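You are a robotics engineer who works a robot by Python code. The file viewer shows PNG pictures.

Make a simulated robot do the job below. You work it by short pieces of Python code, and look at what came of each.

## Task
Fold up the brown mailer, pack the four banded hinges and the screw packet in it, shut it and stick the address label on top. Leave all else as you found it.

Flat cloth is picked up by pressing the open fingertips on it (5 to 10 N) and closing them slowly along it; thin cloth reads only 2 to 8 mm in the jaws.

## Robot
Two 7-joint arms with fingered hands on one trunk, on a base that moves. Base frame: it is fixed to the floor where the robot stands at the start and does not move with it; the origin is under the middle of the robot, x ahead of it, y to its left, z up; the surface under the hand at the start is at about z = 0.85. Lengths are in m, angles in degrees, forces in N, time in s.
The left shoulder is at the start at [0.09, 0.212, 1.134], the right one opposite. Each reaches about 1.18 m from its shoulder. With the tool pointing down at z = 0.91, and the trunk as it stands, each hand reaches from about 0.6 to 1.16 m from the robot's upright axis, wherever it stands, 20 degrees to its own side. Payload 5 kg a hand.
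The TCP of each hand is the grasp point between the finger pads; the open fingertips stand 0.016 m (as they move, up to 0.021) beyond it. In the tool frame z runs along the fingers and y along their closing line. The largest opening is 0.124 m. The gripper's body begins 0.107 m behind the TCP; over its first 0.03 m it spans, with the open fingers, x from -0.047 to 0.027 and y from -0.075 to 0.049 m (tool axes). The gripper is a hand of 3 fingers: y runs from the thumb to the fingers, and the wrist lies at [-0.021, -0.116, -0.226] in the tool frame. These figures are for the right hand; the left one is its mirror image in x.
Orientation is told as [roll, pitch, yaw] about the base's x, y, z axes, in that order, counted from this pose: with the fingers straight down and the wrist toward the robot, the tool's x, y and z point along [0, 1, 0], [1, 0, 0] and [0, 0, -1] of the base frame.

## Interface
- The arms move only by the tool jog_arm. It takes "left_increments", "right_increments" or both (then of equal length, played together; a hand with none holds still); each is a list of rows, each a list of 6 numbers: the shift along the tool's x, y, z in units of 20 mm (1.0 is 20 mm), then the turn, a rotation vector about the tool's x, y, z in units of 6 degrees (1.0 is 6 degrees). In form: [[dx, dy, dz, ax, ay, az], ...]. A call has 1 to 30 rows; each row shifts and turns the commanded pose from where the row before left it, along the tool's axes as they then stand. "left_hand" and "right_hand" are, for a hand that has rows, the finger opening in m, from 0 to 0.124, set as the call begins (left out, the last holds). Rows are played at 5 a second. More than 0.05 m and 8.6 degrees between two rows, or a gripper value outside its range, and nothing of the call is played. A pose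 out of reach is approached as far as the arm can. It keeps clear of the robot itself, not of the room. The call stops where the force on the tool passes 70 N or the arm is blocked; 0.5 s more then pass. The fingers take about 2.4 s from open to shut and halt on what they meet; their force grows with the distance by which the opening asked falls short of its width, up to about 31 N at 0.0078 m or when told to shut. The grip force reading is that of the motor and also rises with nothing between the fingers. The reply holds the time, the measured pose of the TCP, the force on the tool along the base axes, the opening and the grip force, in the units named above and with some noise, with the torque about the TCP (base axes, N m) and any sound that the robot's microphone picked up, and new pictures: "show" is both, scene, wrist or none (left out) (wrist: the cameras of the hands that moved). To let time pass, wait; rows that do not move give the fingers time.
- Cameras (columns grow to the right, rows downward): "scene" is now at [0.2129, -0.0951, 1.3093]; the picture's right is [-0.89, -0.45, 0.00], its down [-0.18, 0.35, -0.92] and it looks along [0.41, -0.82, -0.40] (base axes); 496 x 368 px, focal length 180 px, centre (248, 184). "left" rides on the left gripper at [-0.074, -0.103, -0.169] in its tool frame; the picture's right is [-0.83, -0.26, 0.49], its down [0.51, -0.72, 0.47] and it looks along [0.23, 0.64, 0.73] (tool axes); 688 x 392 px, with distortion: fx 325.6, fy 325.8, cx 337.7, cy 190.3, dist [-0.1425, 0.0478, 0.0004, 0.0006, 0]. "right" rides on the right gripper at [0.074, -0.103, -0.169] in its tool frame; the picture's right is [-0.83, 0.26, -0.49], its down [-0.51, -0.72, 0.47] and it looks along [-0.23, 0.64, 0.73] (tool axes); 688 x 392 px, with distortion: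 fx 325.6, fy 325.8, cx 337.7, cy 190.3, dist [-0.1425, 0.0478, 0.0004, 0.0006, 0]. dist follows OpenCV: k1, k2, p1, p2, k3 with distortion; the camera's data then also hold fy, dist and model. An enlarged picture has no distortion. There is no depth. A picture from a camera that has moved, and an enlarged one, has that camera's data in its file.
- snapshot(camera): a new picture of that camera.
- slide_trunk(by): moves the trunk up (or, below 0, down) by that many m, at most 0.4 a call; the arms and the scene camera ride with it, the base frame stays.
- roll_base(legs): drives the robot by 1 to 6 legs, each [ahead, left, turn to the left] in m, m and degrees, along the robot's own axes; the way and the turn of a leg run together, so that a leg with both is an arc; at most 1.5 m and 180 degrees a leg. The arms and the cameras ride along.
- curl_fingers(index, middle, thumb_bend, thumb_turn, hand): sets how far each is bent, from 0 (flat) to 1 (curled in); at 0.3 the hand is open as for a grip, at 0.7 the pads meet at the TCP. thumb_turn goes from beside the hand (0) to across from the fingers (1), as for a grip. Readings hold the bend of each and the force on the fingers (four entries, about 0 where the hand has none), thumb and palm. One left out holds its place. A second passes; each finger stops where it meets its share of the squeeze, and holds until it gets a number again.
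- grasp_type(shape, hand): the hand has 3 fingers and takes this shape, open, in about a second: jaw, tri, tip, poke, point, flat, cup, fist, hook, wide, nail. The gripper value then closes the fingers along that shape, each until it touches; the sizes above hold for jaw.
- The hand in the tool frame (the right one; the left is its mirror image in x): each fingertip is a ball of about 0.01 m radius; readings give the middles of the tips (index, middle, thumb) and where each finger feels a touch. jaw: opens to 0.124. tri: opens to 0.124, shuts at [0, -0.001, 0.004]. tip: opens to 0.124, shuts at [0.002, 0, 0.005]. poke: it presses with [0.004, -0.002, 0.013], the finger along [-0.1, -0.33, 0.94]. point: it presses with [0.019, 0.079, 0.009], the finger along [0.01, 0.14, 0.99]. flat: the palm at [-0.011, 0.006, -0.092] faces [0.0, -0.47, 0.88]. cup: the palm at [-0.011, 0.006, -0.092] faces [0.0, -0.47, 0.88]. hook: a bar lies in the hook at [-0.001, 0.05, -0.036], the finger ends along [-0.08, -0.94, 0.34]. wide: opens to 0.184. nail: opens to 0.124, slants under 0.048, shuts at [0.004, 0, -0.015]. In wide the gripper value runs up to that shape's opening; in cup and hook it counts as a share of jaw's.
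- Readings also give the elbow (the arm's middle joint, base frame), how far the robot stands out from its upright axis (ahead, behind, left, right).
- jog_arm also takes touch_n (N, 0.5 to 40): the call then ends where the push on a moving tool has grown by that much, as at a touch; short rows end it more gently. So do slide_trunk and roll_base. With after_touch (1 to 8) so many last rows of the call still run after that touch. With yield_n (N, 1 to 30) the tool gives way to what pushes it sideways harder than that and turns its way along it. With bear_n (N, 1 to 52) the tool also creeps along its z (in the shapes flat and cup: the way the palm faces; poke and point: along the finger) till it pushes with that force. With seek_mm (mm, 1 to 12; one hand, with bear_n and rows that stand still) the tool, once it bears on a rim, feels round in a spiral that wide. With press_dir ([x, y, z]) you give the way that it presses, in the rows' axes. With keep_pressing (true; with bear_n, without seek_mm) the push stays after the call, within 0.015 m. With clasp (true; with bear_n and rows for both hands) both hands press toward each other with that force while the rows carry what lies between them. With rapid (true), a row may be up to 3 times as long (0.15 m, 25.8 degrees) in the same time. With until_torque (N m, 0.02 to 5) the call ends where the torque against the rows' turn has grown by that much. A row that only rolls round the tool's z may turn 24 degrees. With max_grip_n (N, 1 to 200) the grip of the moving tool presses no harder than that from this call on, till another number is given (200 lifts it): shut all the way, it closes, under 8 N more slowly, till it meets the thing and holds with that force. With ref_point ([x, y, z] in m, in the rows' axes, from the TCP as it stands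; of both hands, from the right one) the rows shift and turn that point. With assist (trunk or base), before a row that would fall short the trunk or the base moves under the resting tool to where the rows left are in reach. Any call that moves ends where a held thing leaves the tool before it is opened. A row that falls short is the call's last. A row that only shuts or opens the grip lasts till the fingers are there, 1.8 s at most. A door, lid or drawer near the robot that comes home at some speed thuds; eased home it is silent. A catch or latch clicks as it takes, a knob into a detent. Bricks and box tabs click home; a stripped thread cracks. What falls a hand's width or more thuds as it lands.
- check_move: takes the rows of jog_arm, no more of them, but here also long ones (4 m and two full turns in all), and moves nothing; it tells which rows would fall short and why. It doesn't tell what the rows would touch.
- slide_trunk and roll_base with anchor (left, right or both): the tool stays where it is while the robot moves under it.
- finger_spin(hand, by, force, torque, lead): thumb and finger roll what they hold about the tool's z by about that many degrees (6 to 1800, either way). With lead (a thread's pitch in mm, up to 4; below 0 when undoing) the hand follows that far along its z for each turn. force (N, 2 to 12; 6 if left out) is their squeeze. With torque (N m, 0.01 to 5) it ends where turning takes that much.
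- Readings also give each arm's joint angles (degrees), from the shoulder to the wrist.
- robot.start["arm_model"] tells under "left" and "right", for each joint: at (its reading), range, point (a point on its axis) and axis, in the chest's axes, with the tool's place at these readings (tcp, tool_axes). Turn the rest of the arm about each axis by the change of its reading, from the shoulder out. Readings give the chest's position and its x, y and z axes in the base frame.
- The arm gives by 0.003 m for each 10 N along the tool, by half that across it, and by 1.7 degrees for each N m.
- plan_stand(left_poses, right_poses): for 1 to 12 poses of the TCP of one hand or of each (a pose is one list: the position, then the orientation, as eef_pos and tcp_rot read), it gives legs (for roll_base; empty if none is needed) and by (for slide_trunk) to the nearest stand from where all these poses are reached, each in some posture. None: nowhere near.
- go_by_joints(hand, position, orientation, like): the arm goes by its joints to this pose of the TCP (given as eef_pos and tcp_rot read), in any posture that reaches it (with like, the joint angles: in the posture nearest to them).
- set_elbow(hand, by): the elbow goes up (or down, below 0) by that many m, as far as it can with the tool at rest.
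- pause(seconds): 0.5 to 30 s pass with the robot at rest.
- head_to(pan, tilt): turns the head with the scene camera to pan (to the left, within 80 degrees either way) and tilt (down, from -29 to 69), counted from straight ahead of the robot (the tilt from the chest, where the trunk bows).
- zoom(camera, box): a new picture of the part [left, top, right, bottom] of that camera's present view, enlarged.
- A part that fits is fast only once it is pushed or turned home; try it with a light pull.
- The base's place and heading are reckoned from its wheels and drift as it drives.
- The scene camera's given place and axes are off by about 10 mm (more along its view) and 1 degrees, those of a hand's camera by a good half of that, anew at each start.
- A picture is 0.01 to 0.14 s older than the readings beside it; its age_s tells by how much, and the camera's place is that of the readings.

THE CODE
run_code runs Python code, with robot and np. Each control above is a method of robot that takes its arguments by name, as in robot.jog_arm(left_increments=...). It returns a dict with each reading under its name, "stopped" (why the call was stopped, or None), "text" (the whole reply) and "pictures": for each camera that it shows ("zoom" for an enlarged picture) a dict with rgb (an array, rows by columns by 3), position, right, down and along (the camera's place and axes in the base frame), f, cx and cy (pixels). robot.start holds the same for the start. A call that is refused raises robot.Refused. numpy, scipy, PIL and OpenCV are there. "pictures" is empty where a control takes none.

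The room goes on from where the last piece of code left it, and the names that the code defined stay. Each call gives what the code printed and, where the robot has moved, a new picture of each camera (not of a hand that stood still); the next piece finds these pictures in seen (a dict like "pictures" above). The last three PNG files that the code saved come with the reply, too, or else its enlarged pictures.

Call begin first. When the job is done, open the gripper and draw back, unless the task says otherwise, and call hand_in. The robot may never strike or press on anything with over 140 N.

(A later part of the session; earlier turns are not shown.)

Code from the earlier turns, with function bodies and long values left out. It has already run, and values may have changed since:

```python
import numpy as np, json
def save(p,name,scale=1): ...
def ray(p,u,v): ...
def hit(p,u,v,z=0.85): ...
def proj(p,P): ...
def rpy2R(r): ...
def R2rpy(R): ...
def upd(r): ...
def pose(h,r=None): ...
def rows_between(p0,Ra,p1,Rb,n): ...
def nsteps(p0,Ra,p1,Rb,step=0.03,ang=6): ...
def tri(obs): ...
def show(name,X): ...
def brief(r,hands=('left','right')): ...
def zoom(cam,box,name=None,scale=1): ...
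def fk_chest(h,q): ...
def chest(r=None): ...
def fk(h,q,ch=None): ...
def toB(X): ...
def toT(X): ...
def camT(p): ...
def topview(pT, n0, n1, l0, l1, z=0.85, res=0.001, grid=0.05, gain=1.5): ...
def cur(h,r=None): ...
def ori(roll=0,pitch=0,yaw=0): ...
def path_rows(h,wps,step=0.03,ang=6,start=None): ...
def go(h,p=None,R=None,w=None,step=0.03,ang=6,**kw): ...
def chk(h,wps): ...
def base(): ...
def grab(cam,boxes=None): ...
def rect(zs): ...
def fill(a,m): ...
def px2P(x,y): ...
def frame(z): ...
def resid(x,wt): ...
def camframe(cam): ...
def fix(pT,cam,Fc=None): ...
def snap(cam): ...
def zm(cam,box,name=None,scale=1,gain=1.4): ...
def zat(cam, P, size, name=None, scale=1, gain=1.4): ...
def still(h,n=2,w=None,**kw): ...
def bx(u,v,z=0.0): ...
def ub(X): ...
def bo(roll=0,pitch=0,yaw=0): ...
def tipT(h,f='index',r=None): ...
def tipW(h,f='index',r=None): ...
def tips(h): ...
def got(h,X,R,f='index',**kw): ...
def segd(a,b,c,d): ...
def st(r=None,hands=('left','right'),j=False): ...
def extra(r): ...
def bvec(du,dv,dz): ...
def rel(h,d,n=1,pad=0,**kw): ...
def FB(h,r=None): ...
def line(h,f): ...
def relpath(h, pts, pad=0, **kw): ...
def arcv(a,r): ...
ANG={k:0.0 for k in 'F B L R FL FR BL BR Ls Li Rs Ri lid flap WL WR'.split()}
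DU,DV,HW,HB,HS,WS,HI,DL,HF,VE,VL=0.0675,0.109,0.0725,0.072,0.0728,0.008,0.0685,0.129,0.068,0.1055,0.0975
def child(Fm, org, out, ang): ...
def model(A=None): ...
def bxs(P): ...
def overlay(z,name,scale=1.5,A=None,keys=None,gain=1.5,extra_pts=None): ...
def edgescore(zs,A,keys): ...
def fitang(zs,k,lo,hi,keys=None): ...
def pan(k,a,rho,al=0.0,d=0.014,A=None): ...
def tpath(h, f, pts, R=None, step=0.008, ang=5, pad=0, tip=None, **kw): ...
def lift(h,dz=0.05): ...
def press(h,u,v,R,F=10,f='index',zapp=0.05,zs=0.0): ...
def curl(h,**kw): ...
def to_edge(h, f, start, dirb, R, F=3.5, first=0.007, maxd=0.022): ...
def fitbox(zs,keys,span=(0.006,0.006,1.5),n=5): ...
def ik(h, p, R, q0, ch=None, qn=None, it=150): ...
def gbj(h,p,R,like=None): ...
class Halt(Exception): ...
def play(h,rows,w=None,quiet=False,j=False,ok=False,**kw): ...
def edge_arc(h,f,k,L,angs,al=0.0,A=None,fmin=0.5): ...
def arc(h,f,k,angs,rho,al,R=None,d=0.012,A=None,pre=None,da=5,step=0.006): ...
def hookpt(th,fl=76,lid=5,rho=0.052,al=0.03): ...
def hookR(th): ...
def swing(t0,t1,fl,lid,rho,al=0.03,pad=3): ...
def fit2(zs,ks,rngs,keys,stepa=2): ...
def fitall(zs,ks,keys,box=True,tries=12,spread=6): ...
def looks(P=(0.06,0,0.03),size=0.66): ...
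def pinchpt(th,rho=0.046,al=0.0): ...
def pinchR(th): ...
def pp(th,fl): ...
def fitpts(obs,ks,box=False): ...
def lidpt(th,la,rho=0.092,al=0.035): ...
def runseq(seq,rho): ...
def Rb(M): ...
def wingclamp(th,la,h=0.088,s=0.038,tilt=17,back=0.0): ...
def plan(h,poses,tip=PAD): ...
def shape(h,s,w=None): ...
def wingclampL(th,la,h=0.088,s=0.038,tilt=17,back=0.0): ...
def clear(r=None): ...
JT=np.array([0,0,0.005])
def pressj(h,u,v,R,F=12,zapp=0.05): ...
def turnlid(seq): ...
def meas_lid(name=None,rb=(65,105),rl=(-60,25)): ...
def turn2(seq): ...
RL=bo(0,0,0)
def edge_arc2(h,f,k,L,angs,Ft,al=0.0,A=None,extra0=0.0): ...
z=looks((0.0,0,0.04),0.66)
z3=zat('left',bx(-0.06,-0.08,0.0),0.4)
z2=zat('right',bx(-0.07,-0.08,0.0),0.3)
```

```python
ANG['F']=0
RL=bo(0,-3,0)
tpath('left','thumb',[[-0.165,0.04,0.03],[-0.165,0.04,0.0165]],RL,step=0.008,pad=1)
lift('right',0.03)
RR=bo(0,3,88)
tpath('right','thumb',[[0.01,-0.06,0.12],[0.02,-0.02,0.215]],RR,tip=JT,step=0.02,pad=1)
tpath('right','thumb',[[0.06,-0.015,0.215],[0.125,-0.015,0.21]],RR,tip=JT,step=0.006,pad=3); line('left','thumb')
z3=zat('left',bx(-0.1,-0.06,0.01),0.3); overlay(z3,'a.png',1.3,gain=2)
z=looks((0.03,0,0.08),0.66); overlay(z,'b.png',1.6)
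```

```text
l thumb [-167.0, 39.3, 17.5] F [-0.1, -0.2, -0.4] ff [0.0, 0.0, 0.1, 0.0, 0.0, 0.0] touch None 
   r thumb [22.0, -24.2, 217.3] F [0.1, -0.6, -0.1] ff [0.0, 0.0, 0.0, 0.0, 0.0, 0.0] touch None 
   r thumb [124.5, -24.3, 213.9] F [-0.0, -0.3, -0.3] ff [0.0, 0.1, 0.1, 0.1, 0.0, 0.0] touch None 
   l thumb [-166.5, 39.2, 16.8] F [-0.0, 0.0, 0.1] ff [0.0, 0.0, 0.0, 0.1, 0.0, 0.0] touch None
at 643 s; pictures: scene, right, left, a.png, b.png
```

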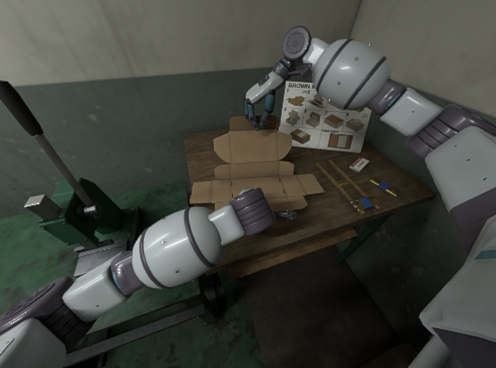

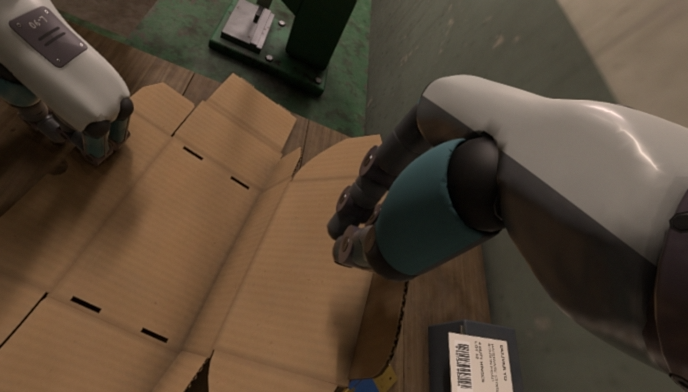

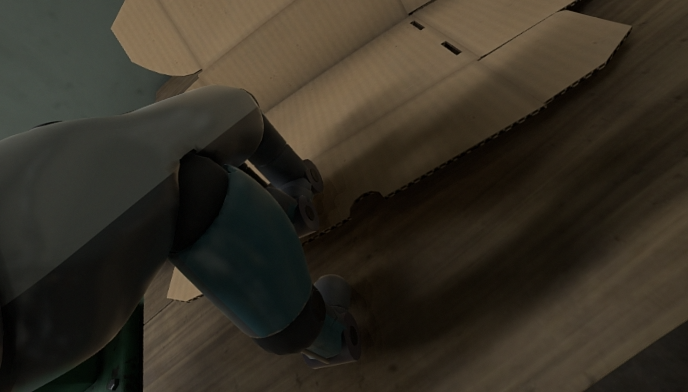

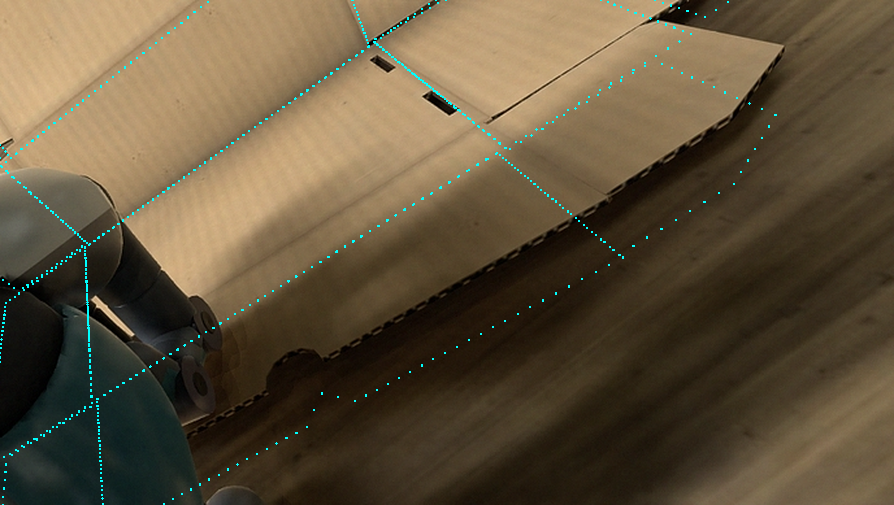

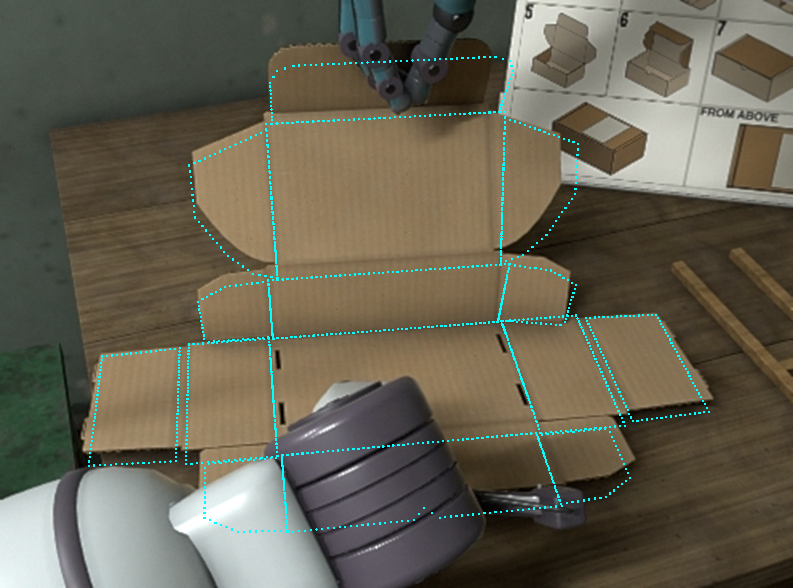

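```python
o,d=ray(z3,610/1.3,198/1.3); ob=ub(o); db=ub(o+d)-ob; t=(-VE-ob[1])/db[1]; print('edge corner',(ob+t*db).round(4))
tpath('left','thumb',[[-0.15,0.04,0.015],[-0.126,0.04,0.015]],RL,step=0.004,pad=3)
tpath('right','thumb',[[0.08,-0.015,0.215],[0.02,-0.03,0.215]],RR,tip=JT,step=0.01,pad=2); line('left','thumb')
z3=zat('left',bx(-0.1,-0.06,0.01),0.3); overlay(z3,'a.png',1.3,gain=2)
```

```text
edge corner [-0.1349 -0.1055  0.0258]
   l thumb [-125.1, 40.9, 15.1] F [-0.1, -0.0, -0.2] ff [0.0, 0.0, 0.1, 0.0, 0.1, 0.0] touch None 
   r thumb [21.4, -33.0, 216.0] F [-0.2, -0.3, -0.2] ff [0.1, 0.1, 0.0, 0.0, 0.0, 0.0] touch None 
   l thumb [-125.0, 41.1, 14.8] F [-0.2, -0.2, -0.4] ff [0.0, 0.1, 0.1, 0.1, 0.1, 0.0] touch None
at 653 s; pictures: scene, right, left, a.png
```

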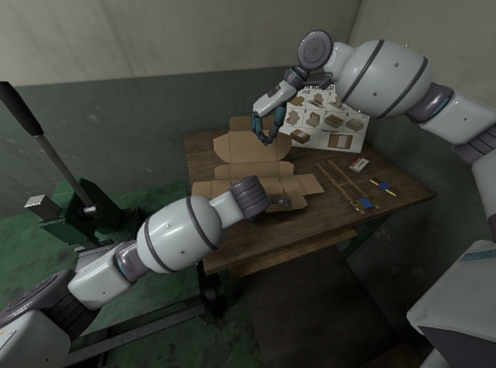

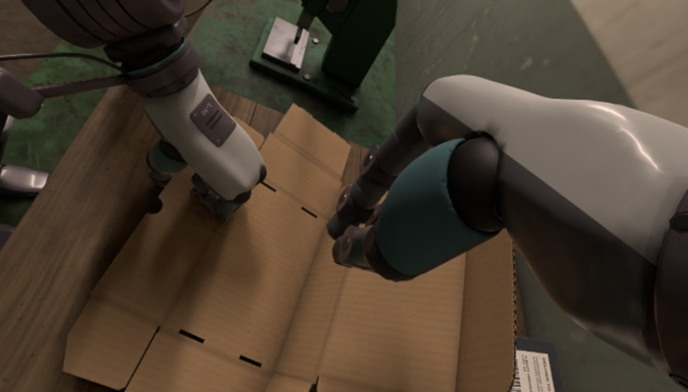

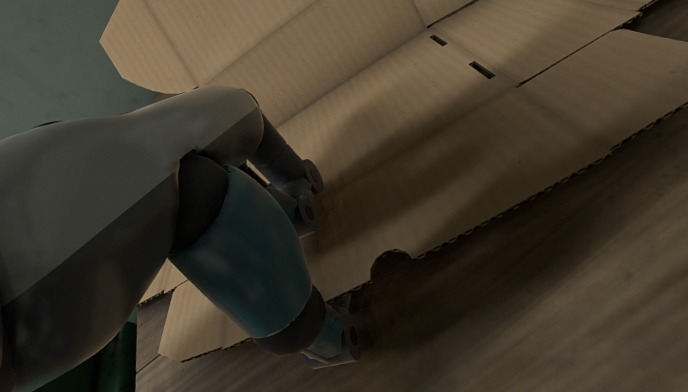

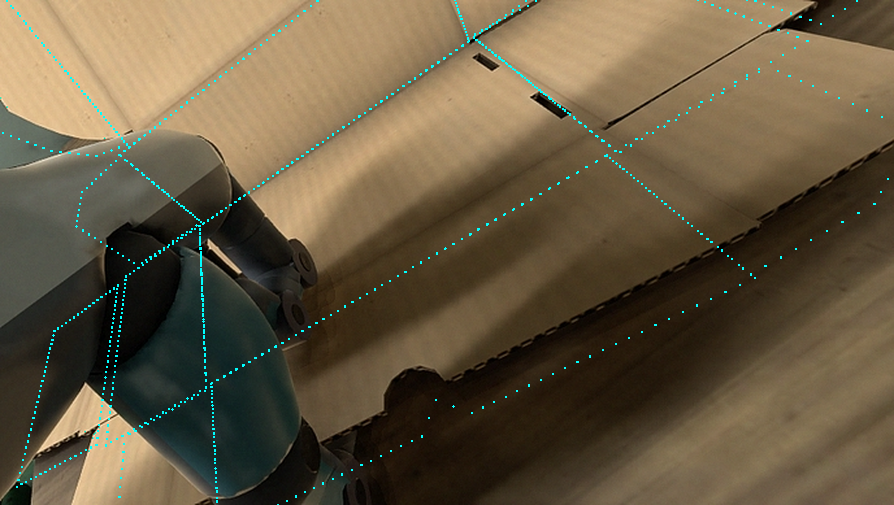

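```python
tpath('right','thumb',[[0.012,-0.055,0.10],[0.012,-0.055,0.035]],RR,tip=JT,step=0.02,pad=1)
r=rel('right',[0,0,-0.028],n=12,touch_n=14,quiet=True); line('right','thumb')
r=still('right',6,bear_n=22,keep_pressing=True); line('right','thumb'); line('left','thumb')
print(pan('F',26,0.06,-0.04,0.0135))
arc('left','thumb','F',[27,45,65,90],0.06,-0.04,RL,d=0.0135); line('right','thumb')
z2=zat('right',bx(-0.07,-0.1,0.03),0.25); z3=zat('left',bx(-0.06,-0.1,0.03),0.3); fitang([z2,z3],'F',60,110,['FR']); overlay(z2,'a.png',1.2,keys=['F','FR','base']);overlay(z3,'b.png',1.2,keys=['F','FR','base','R'])
```

```text
r thumb [11.4, -58.5, 36.3] F [-0.5, 0.2, -0.6] ff [0.0, 0.1, 0.0, 0.0, 0.0, 0.0] touch None 
   r thumb [11.5, -59.4, 16.2] F [-0.5, -0.1, 14.0] ff [19.8, 0.1, 0.0, 0.1, 0.1, 0.1] touch [[0.0113, 0.0049, 0.0114], None, None] 
   r thumb [11.6, -59.0, 15.9] F [-2.0, 0.9, 20.5] ff [23.5, 0.1, 0.0, 0.0, 0.0, 0.0] touch [[0.0119, 0.0053, 0.0117], None, None] 
   l thumb [-126.4, 41.5, 14.5] F [0.7, 0.0, -3.8] ff [0.0, 0.0, 0.0, 0.0, 3.5, 0.1] touch [None, None, [-0.0031, -0.0312, -0.0229]] 
[-0.12734565  0.04        0.01716855]
   l thumb [-120.7, 38.7, 35.0] F [-0.5, 0.2, -4.5] ff [0.1, 0.0, 0.0, 0.1, 3.6, 0.0] touch [None, None, [-0.0026, -0.0296, -0.0215]] 
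   l thumb [-107.0, 39.4, 51.2] F [-2.2, -0.2, -3.9] ff [0.1, 0.0, 0.0, 0.0, 3.7, 0.0] touch [None, None, [-0.0035, -0.0278, -0.0191]] 
   l thumb [-82.0, 40.3, 64.3] F [-2.9, -0.2, -2.2] ff [0.0, 0.0, 0.0, 0.0, 3.3, 0.1] touch [None, None, [-0.0031, -0.0281, -0.0167]] 
   r thumb [11.8, -58.9, 15.9] F [-0.6, 1.3, 20.7] ff [23.3, 0.0, 0.0, 0.0, 0.0, 0.0] touch [[0.0117, 0.0051, 0.0122], None, None] 
F 85.5
at 667 s; pictures: scene, right, left, a.png, b.png
```

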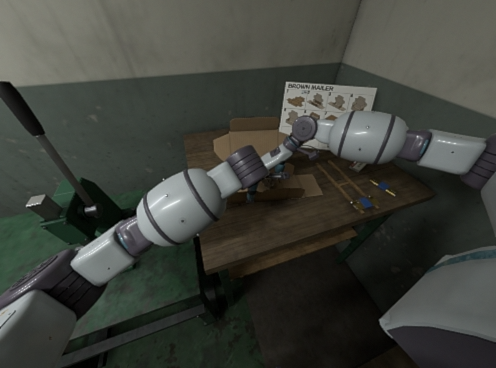

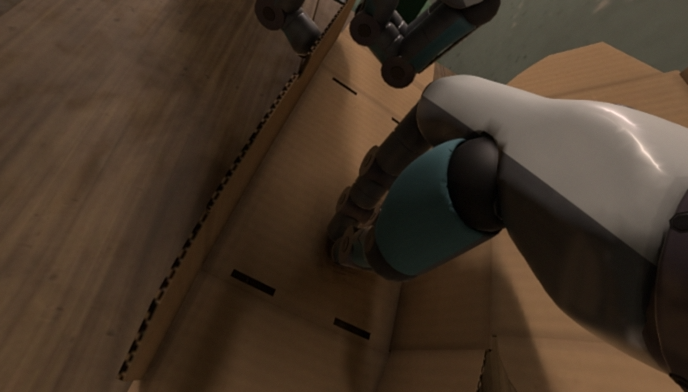

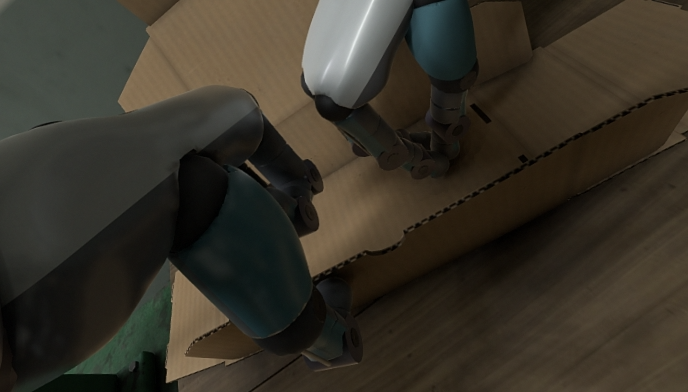

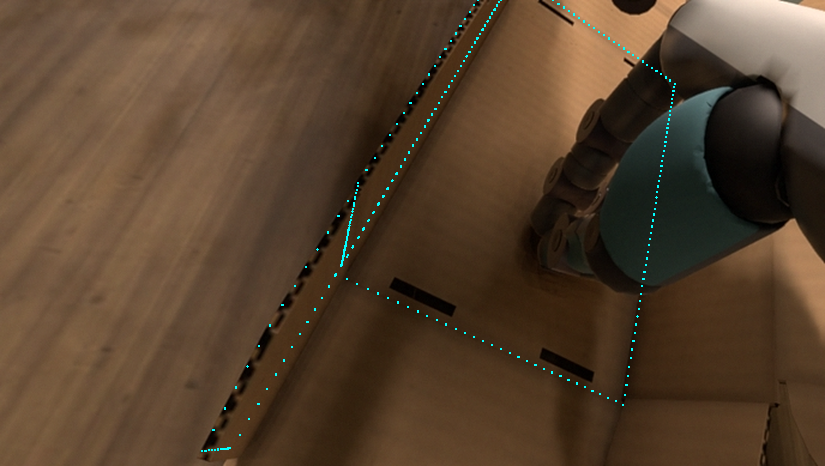

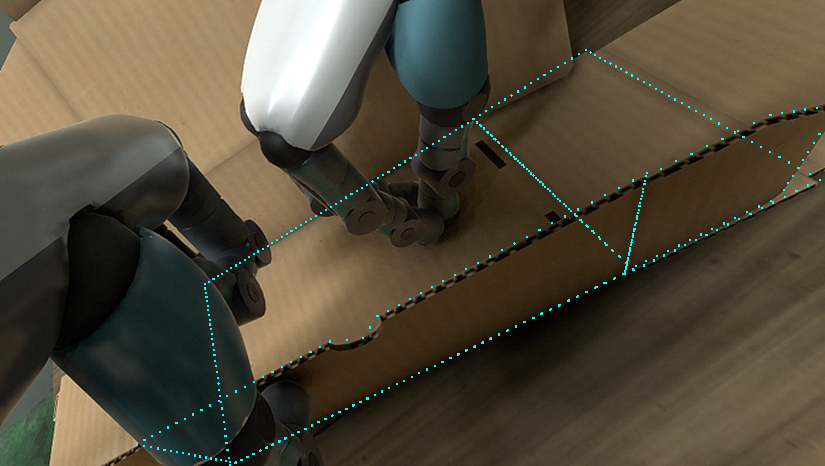

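```python
tpath('left','thumb',[pan('F',a,0.06,-0.04-(a-90)*0.0002,0.0135) for a in range(95,121,5)],RL,step=0.006,pad=3)
tpath('left','thumb',[pan('F',a,0.06,-0.047,0.0135) for a in (125,129,133)],RL,step=0.006,pad=3); line('right','thumb')
z2=zat('right',bx(-0.05,-0.1,0.03),0.25); z3=zat('left',bx(-0.04,-0.1,0.03),0.3); fitang([z2,z3],'F',110,145,['FR']); overlay(z3,'a.png',1.2,keys=['F','FR','base','R'])
tpath('left','thumb',[pan('F',a,0.06,-0.047,0.0135) for a in (120,105,90,78,68)],RL,step=0.008,pad=3)
z2=zat('right',bx(-0.07,-0.1,0.03),0.25); z3=zat('left',bx(-0.06,-0.1,0.03),0.3); fitang([z2,z3],'F',70,110,['FR']); overlay(z3,'b.png',1.2,keys=['F','FR','base','R'])
```

```text
l thumb [-49.9, 44.7, 64.7] F [-3.5, -1.1, 0.6] ff [0.1, 0.0, 0.0, 0.1, 3.7, 0.0] touch [None, None, [0.0029, -0.0282, -0.0061]] 
   l thumb [-35.9, 47.8, 56.8] F [-4.4, -1.8, 2.2] ff [0.0, 0.0, 0.0, 0.0, 4.4, 0.1] touch [None, None, [0.0022, -0.0268, -0.006]] 
   r thumb [11.6, -59.0, 15.9] F [1.5, 1.8, 22.0] ff [24.3, 0.1, 0.1, 0.0, 0.1, 0.0] touch [[0.0119, 0.005, 0.012], None, None] 
F 135.5
   l thumb [-101.0, 49.3, 52.9] F [-0.6, 0.4, 3.2] ff [0.0, 3.4, 0.0, 0.0, 0.0, 0.1] touch [None, [0.0146, -0.005, -0.0366], None] 
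F 83.0
at 674 s; pictures: scene, left, a.png, b.png
```

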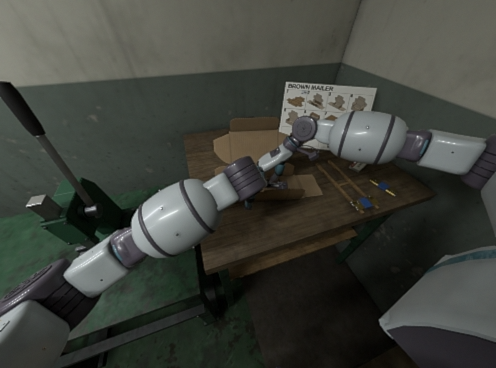

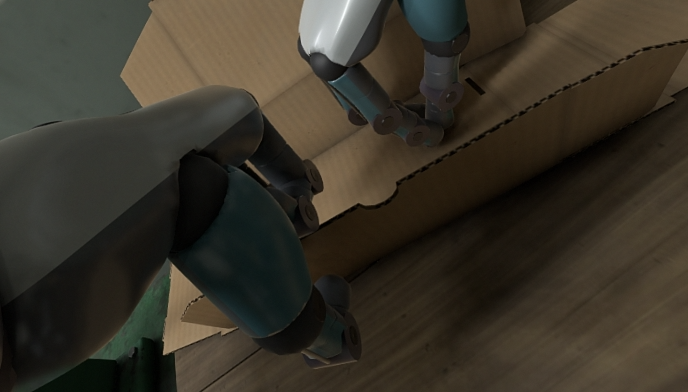

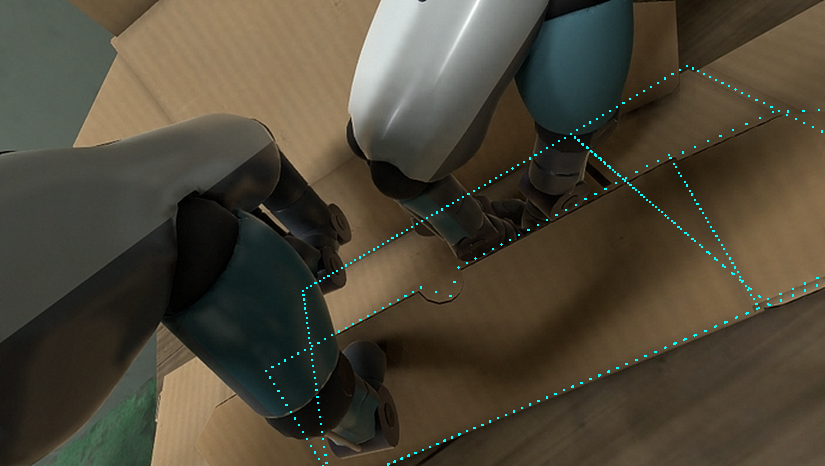

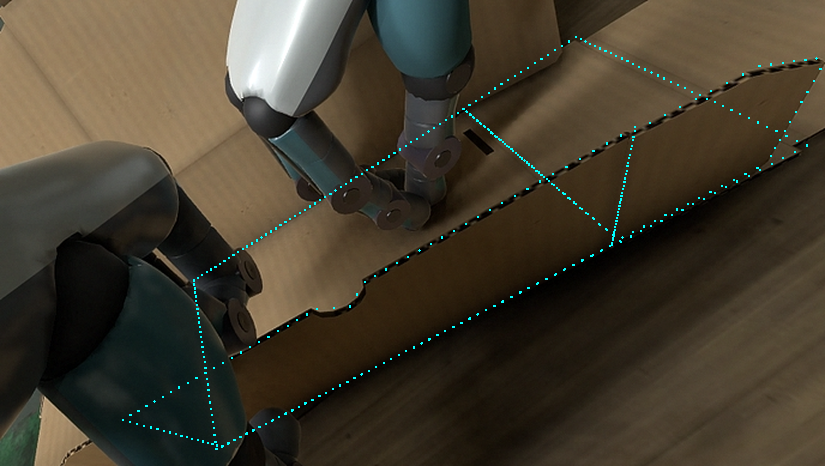

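```python
rel('left',bvec(0.004,0,0.06),n=6,pad=2,quiet=True); line('left','thumb')
z2=zat('right',bx(-0.07,-0.1,0.03),0.25); z3=zat('left',bx(-0.04,-0.1,0.03),0.35)
fitall([z2,z3],['F'],['F','FR','R','Ri'],spread=3); overlay(z3,'b.png',1.2); overlay(z2,'a.png',1.2)
```

```text
l thumb [-95.3, 46.3, 110.5] F [0.1, 0.1, 0.2] ff [0.0, 0.1, 0.0, 0.0, 0.1, 0.0] touch None 
BOX [0.7108, -0.3764, -10.06] {'F': 83.5}
at 676 s; pictures: scene, left, b.png, a.png
```

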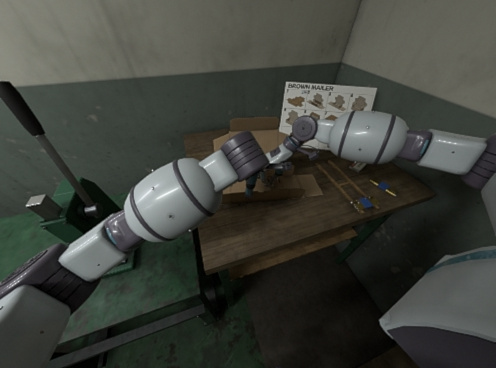

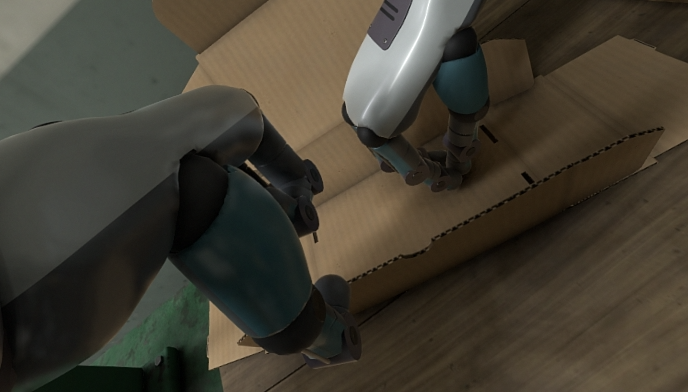

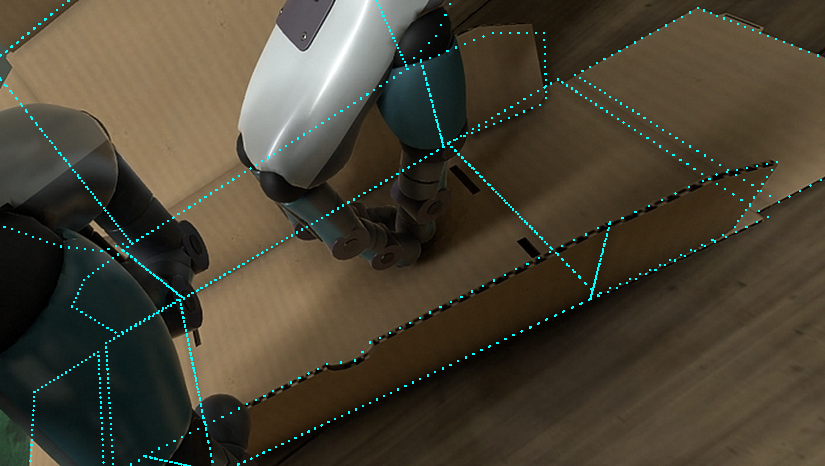

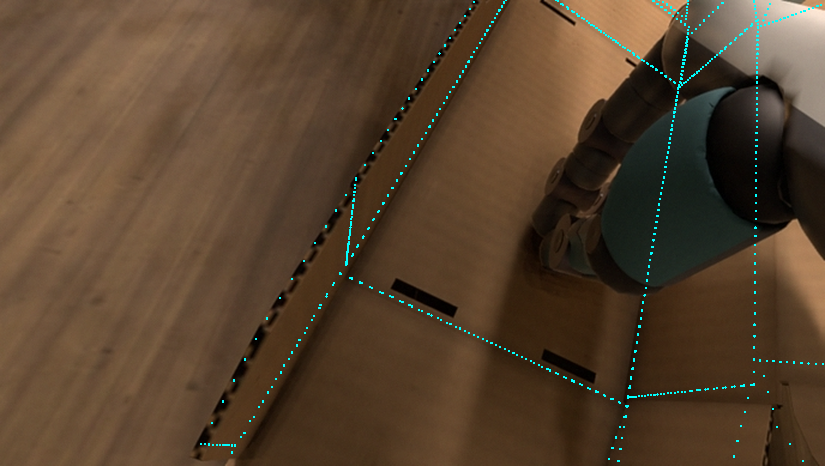

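```python
tpath('left','thumb',[[-0.10,0.047,0.10],[-0.10,0.047,0.066]]+[pan('F',a,0.061,-0.047,0.0135) for a in range(85,127,5)]+[pan('F',128,0.061,-0.047,0.0135)],RL,step=0.007,pad=3)
z2=zat('right',bx(-0.05,-0.1,0.03),0.25); z3=zat('left',bx(-0.04,-0.1,0.03),0.3); fitang([z2,z3],'F',110,145,['FR'])
tpath('left','thumb',[pan('F',a,0.062,-0.047,0.0135) for a in (120,110,100)]+[[-0.088,0.047,0.072],[-0.095,0.047,0.11]],RL,step=0.008,pad=3)
z2=zat('right',bx(-0.07,-0.1,0.03),0.25); z3=zat('left',bx(-0.04,-0.1,0.03),0.35)
fitang([z2,z3],'F',70,110,['FR']); overlay(z3,'b.png',1.2); overlay(z2,'a.png',1.2)
```

```text
l thumb [-41.6, 48.8, 60.5] F [-2.8, 0.2, 0.9] ff [0.1, 0.0, 0.0, 0.1, 3.0, 0.0] touch [None, None, [0.0039, -0.0272, -0.0065]] 
F 127.5
   l thumb [-92.7, 45.7, 110.6] F [0.2, -0.0, 0.5] ff [0.0, 0.1, 0.1, 0.1, 0.0, 0.0] touch None 
F 91.5
at 684 s; pictures: scene, b.png, a.png
```

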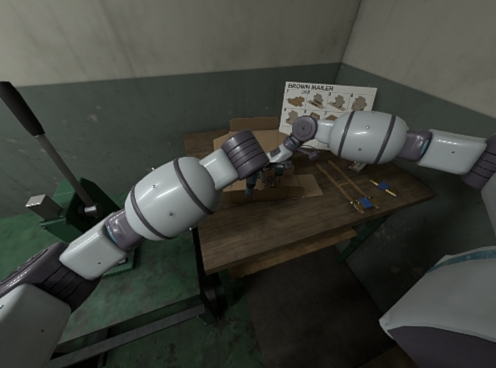

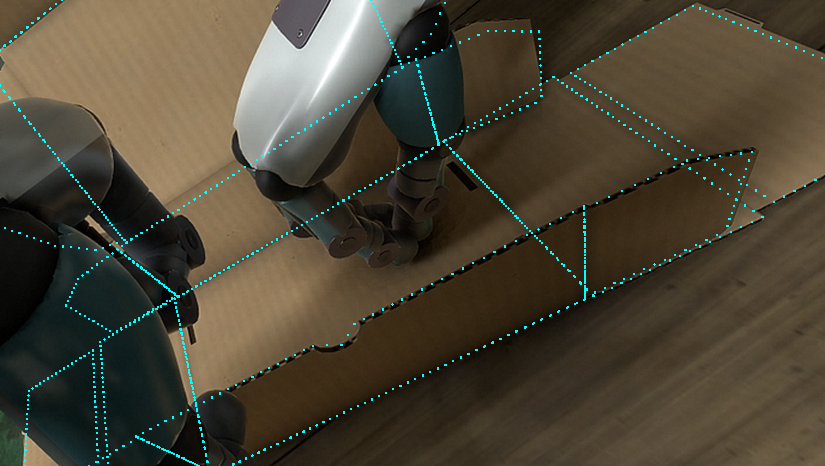

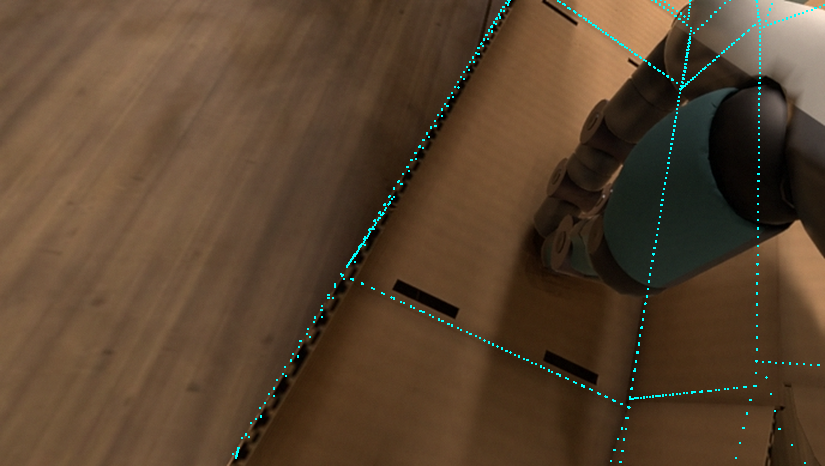

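```python
lift('right',0.12)
r=go('right',bx(0.0,-0.19,0.17),bo(0,0,70),step=0.025)
r=go('left',bx(-0.02,0.17,0.17),bo(0,0,-55),step=0.025); shape('left','point'); shape('right','point'); st(j=True)
def views(P=(0,0,0.03),sl=0.4,sr=0.4,ss=0.6):
    return [zat('scene',bx(*P),ss),zat('left',bx(*P),sl),zat('right',bx(*P),sr)]
def ov(zs,keys=None,A=None):
    for z,n,s in zip(zs,'abc',(1.6,1.2,1.2)): overlay(z,n+'.png',s,keys=keys,A=A,gain=1.7)
zs=views()
fitbox(zs,['R','Ri','L','Li'],span=(0.005,0.005,1.5),n=5)
fitang(zs,'B',70,100,['BL','BR']); fitang(zs,'lid',-50,0,['WL','WR']); fitang(zs,'F',80,100,['F','FL','FR']); ov(zs)
```

```text
t=688.7
  r p=[0.6795, -0.5626, 1.0185] rpy=[0.1, 0.1, 59.9] F=[-0.9, -0.3, -0.5] w=0.0001 gf=6.4
t=692.1
  l p=[0.7205, -0.2053, 1.0202] rpy=[-0.1, -0.3, -65.0] F=[0.6, 0.4, -0.8] w=0.0460 gf=0.0
t=698.7
  l p=[0.7205, -0.205, 1.0201] rpy=[-0.1, -0.3, -65.0] F=[-0.4, 0.1, -0.6] w=0.1190 gf=0.1 el=[0.44, 0.24, 1.09] j=[93.0, 19.0, -63.0, 98.0, 75.0, -74.0, -7.0] ff=[0.1, 0.0, 0.0, 0.1, 0.0, 0.1]
  r p=[0.679, -0.5635, 1.0183] rpy=[0.1, 0.2, 60.0] F=[-0.6, -0.7, -0.7] w=0.0001 gf=0.2 el=[0.24, -0.85, 1.29] j=[76.0, 97.0, -55.0, 111.0, 115.0, -54.0, -40.0] ff=[0.0, 0.0, 0.0, 0.0, 0.1, 0.0]
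  clear {'lever': 0.212, 'press': 0.201, 'shelf': 0.146, 'elbz': 0.355}
BOX [0.71, -0.3761, -9.84]
B 83.0
lid -27.0
F 92.5
at 699 s; pictures: scene, right, left, a.png, b.png, c.png
```

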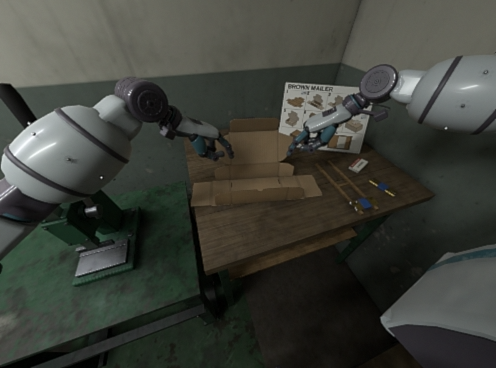

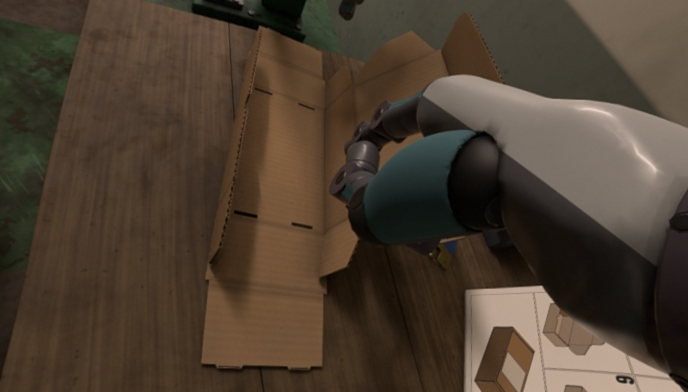

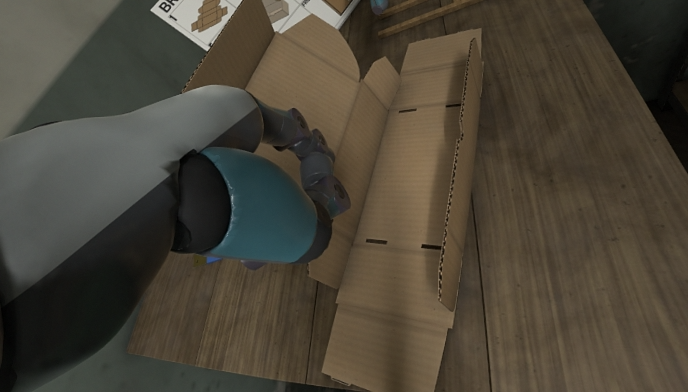

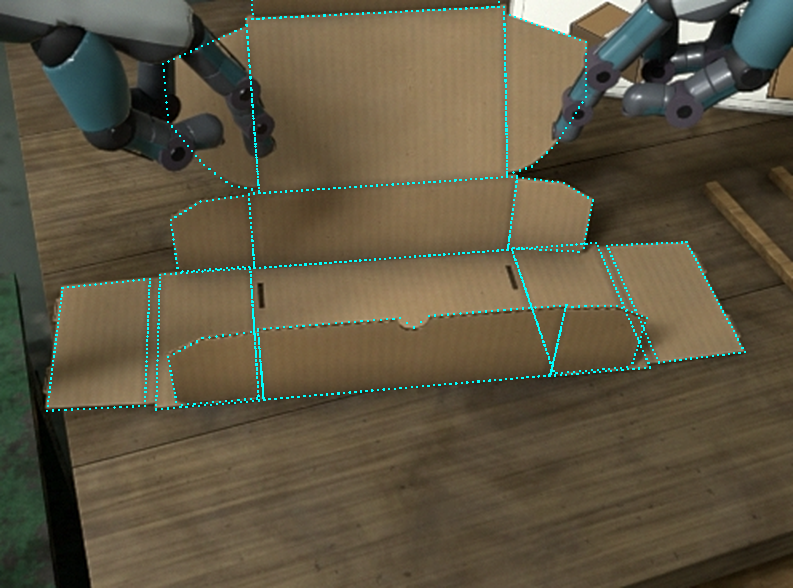

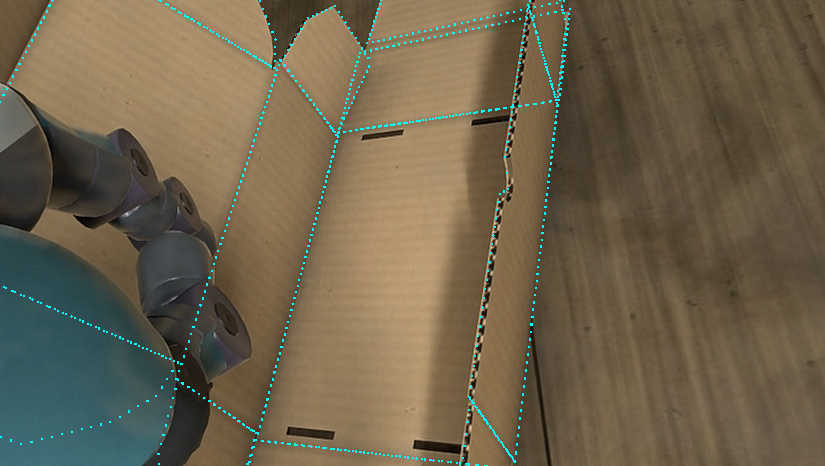

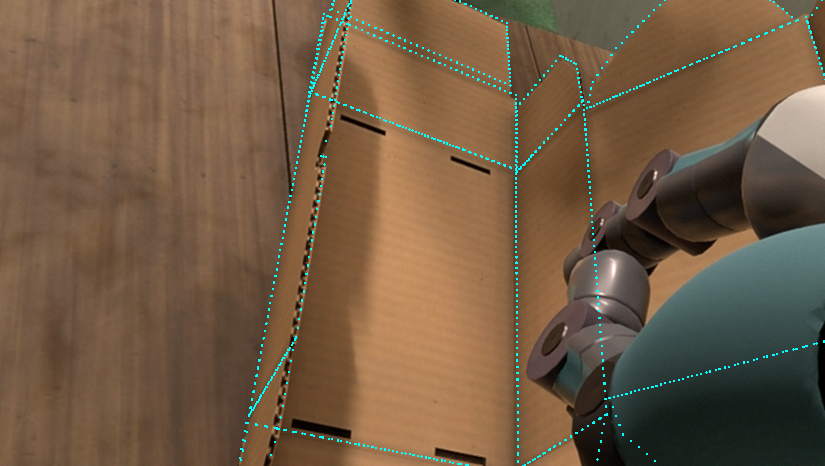

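```python
RL=bo(0,6,-85)
tpath('left','index',[[-0.018,0.04,0.14]],RL,step=0.025)
press('left',-0.018,0.035,RL,10,zapp=0.06)
def earpt(k,e,zc=0.024,rho=0.05,d=0.012):
    s={'FL':1,'FR':-1,'BL':-1,'BR':1}[k]; return pan(k,e,rho,s*(zc-0.003),d)
print([earpt('FR',e).round(3) for e in (0,90,127)],[earpt('BR',e).round(3) for e in (0,90,127)])
def yFR(e): return bo(0,0,np.interp(e,[0,127],[55,88]))
q=earpt('FR',-12)
tpath('right','index',[[q[0],q[1],0.14],[q[0],q[1],0.06],q],yFR(0),step=0.02,pad=1); st(j=True)
es=list(range(0,91,8)); tpath('right','index',[earpt('FR',e) for e in es],[yFR(e) for e in es],step=0.008,pad=3)
es=[96,104,112,120,127]; tpath('right','index',[earpt('FR',e) for e in es],[yFR(e) for e in es],step=0.008,pad=3)
z3=zat('left',bx(-0.04,-0.1,0.04),0.2); fitang([z3],'FR',100,145); overlay(z3,'a.png',1.2)
es=[115,100,85,72]; tpath('right','index',[earpt('FR',e) for e in es]+[[-0.01,-0.15,0.03],[-0.0,-0.16,0.10]],yFR(127),step=0.012,pad=2)
z3=zat('left',bx(-0.04,-0.1,0.04),0.2); z2=zat('right',bx(-0.05,-0.1,0.04),0.2); fitang([z2,z3],'F',80,100,['F']); fitang([z2,z3],'FR',60,110); overlay(z3,'b.png',1.2); overlay(z2,'c.png',1.2)
```

```text
l index [-18.5, 40.5, 140.3] F [-0.4, 0.2, 0.3] ff [0.0, 0.0, 0.0, 0.1, 0.1, 0.0] touch None 
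   l index [-17.6, 34.3, 18.8] F [0.1, -0.2, -0.1] ff [0.1, 0.1, 0.0, 0.0, 0.1, 0.0] touch None 
   l index [-18.3, 34.1, 11.8] F [0.1, 0.9, 6.3] ff [8.9, 0.1, 0.0, 0.0, 0.1, 0.1] touch [[-0.0171, 0.0838, 0.0073], None, None] 
[array([-0.079, -0.156,  0.025]), array([-0.017, -0.118,  0.022]), array([-0.019, -0.085,  0.022])] [array([ 0.082, -0.156,  0.022]), array([ 0.02 , -0.118,  0.03 ]), array([ 0.023, -0.085,  0.03 ])]
   r index [-87.6, -154.9, 22.8] F [-0.6, 0.3, 0.2] ff [0.0, 0.0, 0.1, 0.1, 0.0, 0.0] touch None 
t=709.2
  l p=[0.724, -0.264, 0.8671] rpy=[-0.3, 4.6, -95.1] F=[0.5, 2.0, 10.1] w=0.0001 gf=0.0 el=[0.46, 0.15, 1.05] j=[88.0, 8.0, -70.0, 80.0, 83.0, -76.0, -44.0] ff=[10.3, 0.0, 0.0, 0.1, 0.0, 0.0]
  r p=[0.5563, -0.5812, 0.8727] rpy=[-0.2, 0.2, 45.2] F=[-0.6, 0.4, 0.2] w=0.0001 gf=0.1 el=[0.17, -0.85, 1.35] j=[66.0, 108.0, -75.0, 126.0, 100.0, -20.0, -26.0] ff=[0.0, 0.0, 0.1, 0.1, 0.0, 0.0]
  clear {'lever': 0.22, 'press': 0.213, 'shelf': 0.116, 'elbz': 0.307}
   r index [-17.6, -116.6, 24.3] F [-0.2, -0.8, -0.1] ff [0.8, 0.1, 0.0, 0.1, 0.0, 0.1] touch [[0.0243, 0.086, -0.0017], None, None] 
   r index [-20.2, -86.5, 23.5] F [0.3, -1.2, 0.1] ff [0.9, 0.0, 0.0, 0.0, 0.1, 0.1] touch [[0.0262, 0.0857, -0.0027], None, None] 
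FR 129.0
   r index [1.7, -157.5, 99.8] F [-0.2, 0.1, -0.1] ff [0.0, 0.0, 0.1, 0.0, 0.1, 0.1] touch None 
F 89.5
FR 89.0
at 721 s; pictures: scene, right, left, a.png, b.png, c.png
```

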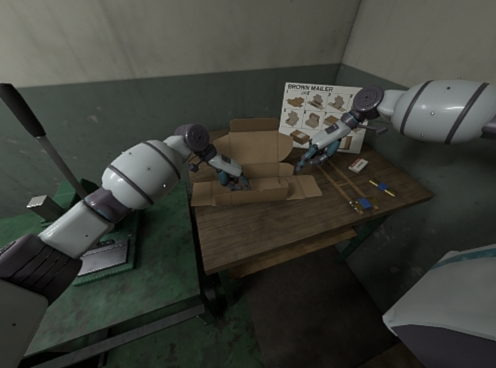

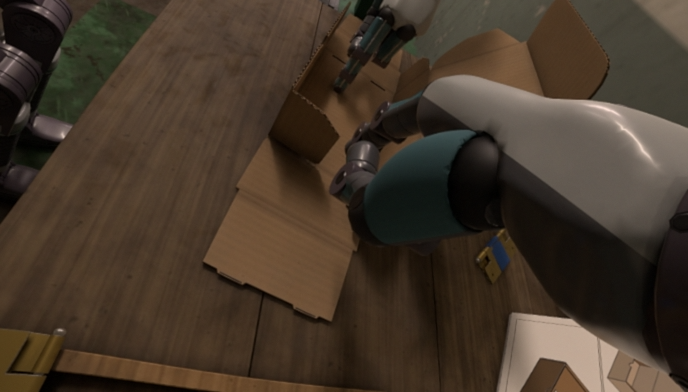

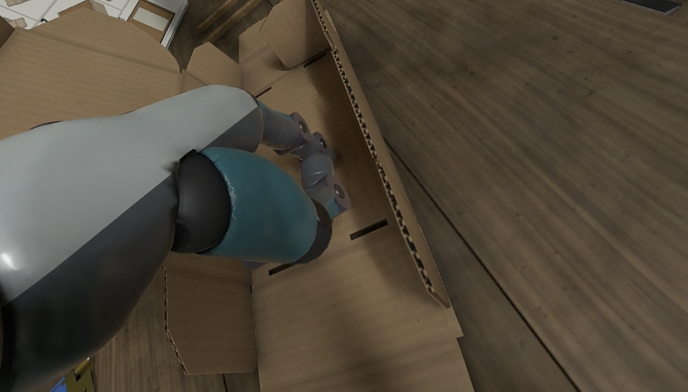

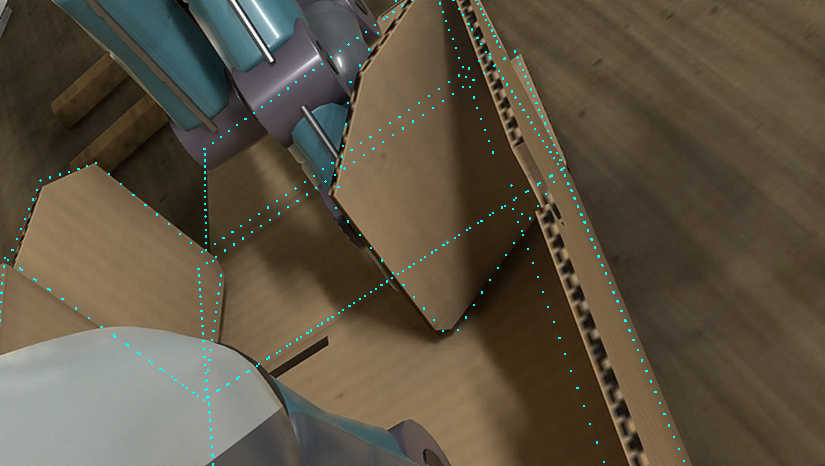

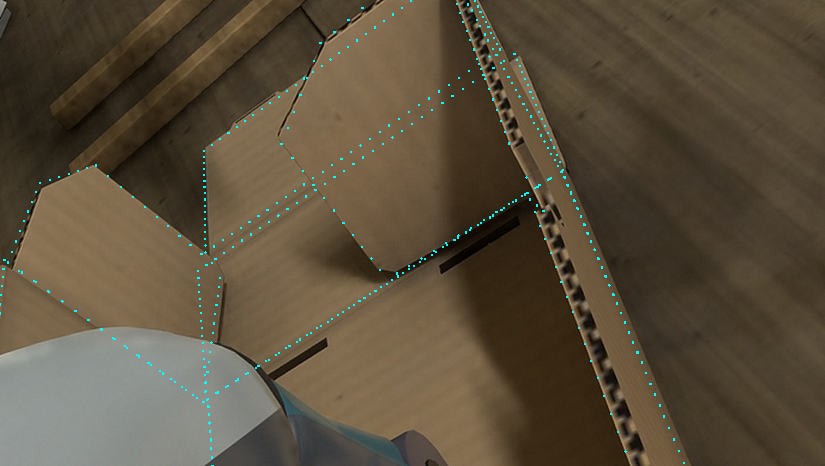

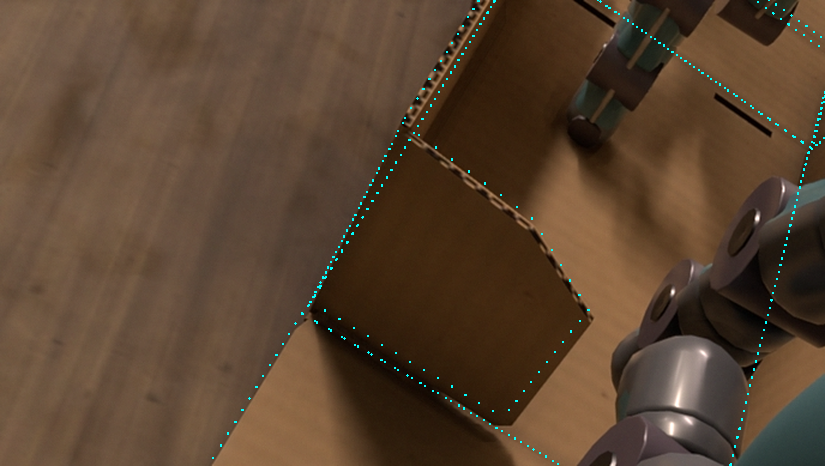

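```python
RB_=bo(0,-6,96)
plan('right',[([0.09,-0.195,0.03],RB_)],tipT('right'))
tpath('right','index',[[0.02,-0.195,0.09],[0.092,-0.195,0.04],[0.092,-0.17,0.026],earpt('BR',-6)],RB_,step=0.015,pad=1); st(j=True)
es=list(range(6,91,8)); tpath('right','index',[earpt('BR',e,0.022) for e in es],RB_,step=0.008,pad=3)
z3=zat('left',bx(0.03,-0.1,0.04),0.2); fitall([z3],['B','BR'],['BR'],box=False,spread=3) if False else None
es=[94,102,110,118,126]; tpath('right','index',[earpt('BR',e,0.022) for e in es],RB_,step=0.008,pad=3)
z3=zat('left',bx(0.03,-0.1,0.04),0.2); overlay(z3,'a.png',1.2,A={'BR':126})
es=[115,100,85,72]; tpath('right','index',[earpt('BR',e,0.022) for e in es]+[[0.015,-0.16,0.035],[0.0,-0.17,0.11]],RB_,step=0.012,pad=2)
ANG['BR']=88
z3=zat('left',bx(0.03,-0.1,0.04),0.2); z2=zat('right',bx(-0.0,-0.1,0.04),0.25); z=looks((0.03,0,0.05),0.5)
fitang([z,z3],'B',75,100,['B','BL']); fitang([z,z2,z3],'BR',60,110); overlay(z3,'b.png',1.2); overlay(z,'c.png',1.6)
```

```text
[ 77.  77. -63.  70. 130. -75. -92.] e0.000 el [ 0.36 -0.8   1.18] wr [ 0.79 -0.8   1.08] {'lever': 0.221, 'press': 0.213, 'shelf': 0.197, 'elbz': 0.307}
   r index [86.7, -157.3, 21.4] F [0.3, 0.1, -1.2] ff [0.0, 0.1, 0.0, 0.0, 0.0, 0.0] touch None 
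t=724.3
  l p=[0.7238, -0.2646, 0.8669] rpy=[-0.3, 4.5, -95.1] F=[1.0, 0.9, 9.2] w=0.1190 gf=0.0 el=[0.46, 0.15, 1.05] j=[88.0, 8.0, -70.0, 79.0, 83.0, -76.0, -44.0] ff=[9.8, 0.0, 0.1, 0.0, 0.0, 0.0]
  r p=[0.7817, -0.6236, 0.8621] rpy=[-0.2, -6.0, 86.3] F=[0.3, 0.1, -1.2] w=0.0001 gf=0.0 el=[0.37, -0.8, 1.18] j=[79.0, 76.0, -66.0, 74.0, 129.0, -71.0, -90.0] ff=[0.0, 0.1, 0.0, 0.0, 0.0, 0.0]
  clear {'lever': 0.221, 'press': 0.213, 'shelf': 0.2, 'elbz': 0.307}
   r index [19.8, -118.8, 28.9] F [0.3, -0.8, -0.4] ff [0.7, 0.0, 0.0, 0.0, 0.0, 0.1] touch [[0.0148, 0.0853, 0.0067], None, None] 
   r index [23.3, -85.5, 24.7] F [-0.3, -1.3, -0.7] ff [1.0, 0.0, 0.0, 0.0, 0.0, 0.0] touch [[0.0132, 0.0867, 0.0066], None, None] 
   r index [1.3, -170.1, 110.6] F [0.0, 0.4, 0.0] ff [0.1, 0.1, 0.0, 0.1, 0.0, 0.1] touch None 
B 86.0
BR 89.0
at 734 s; pictures: scene, right, a.png, b.png, c.png
```

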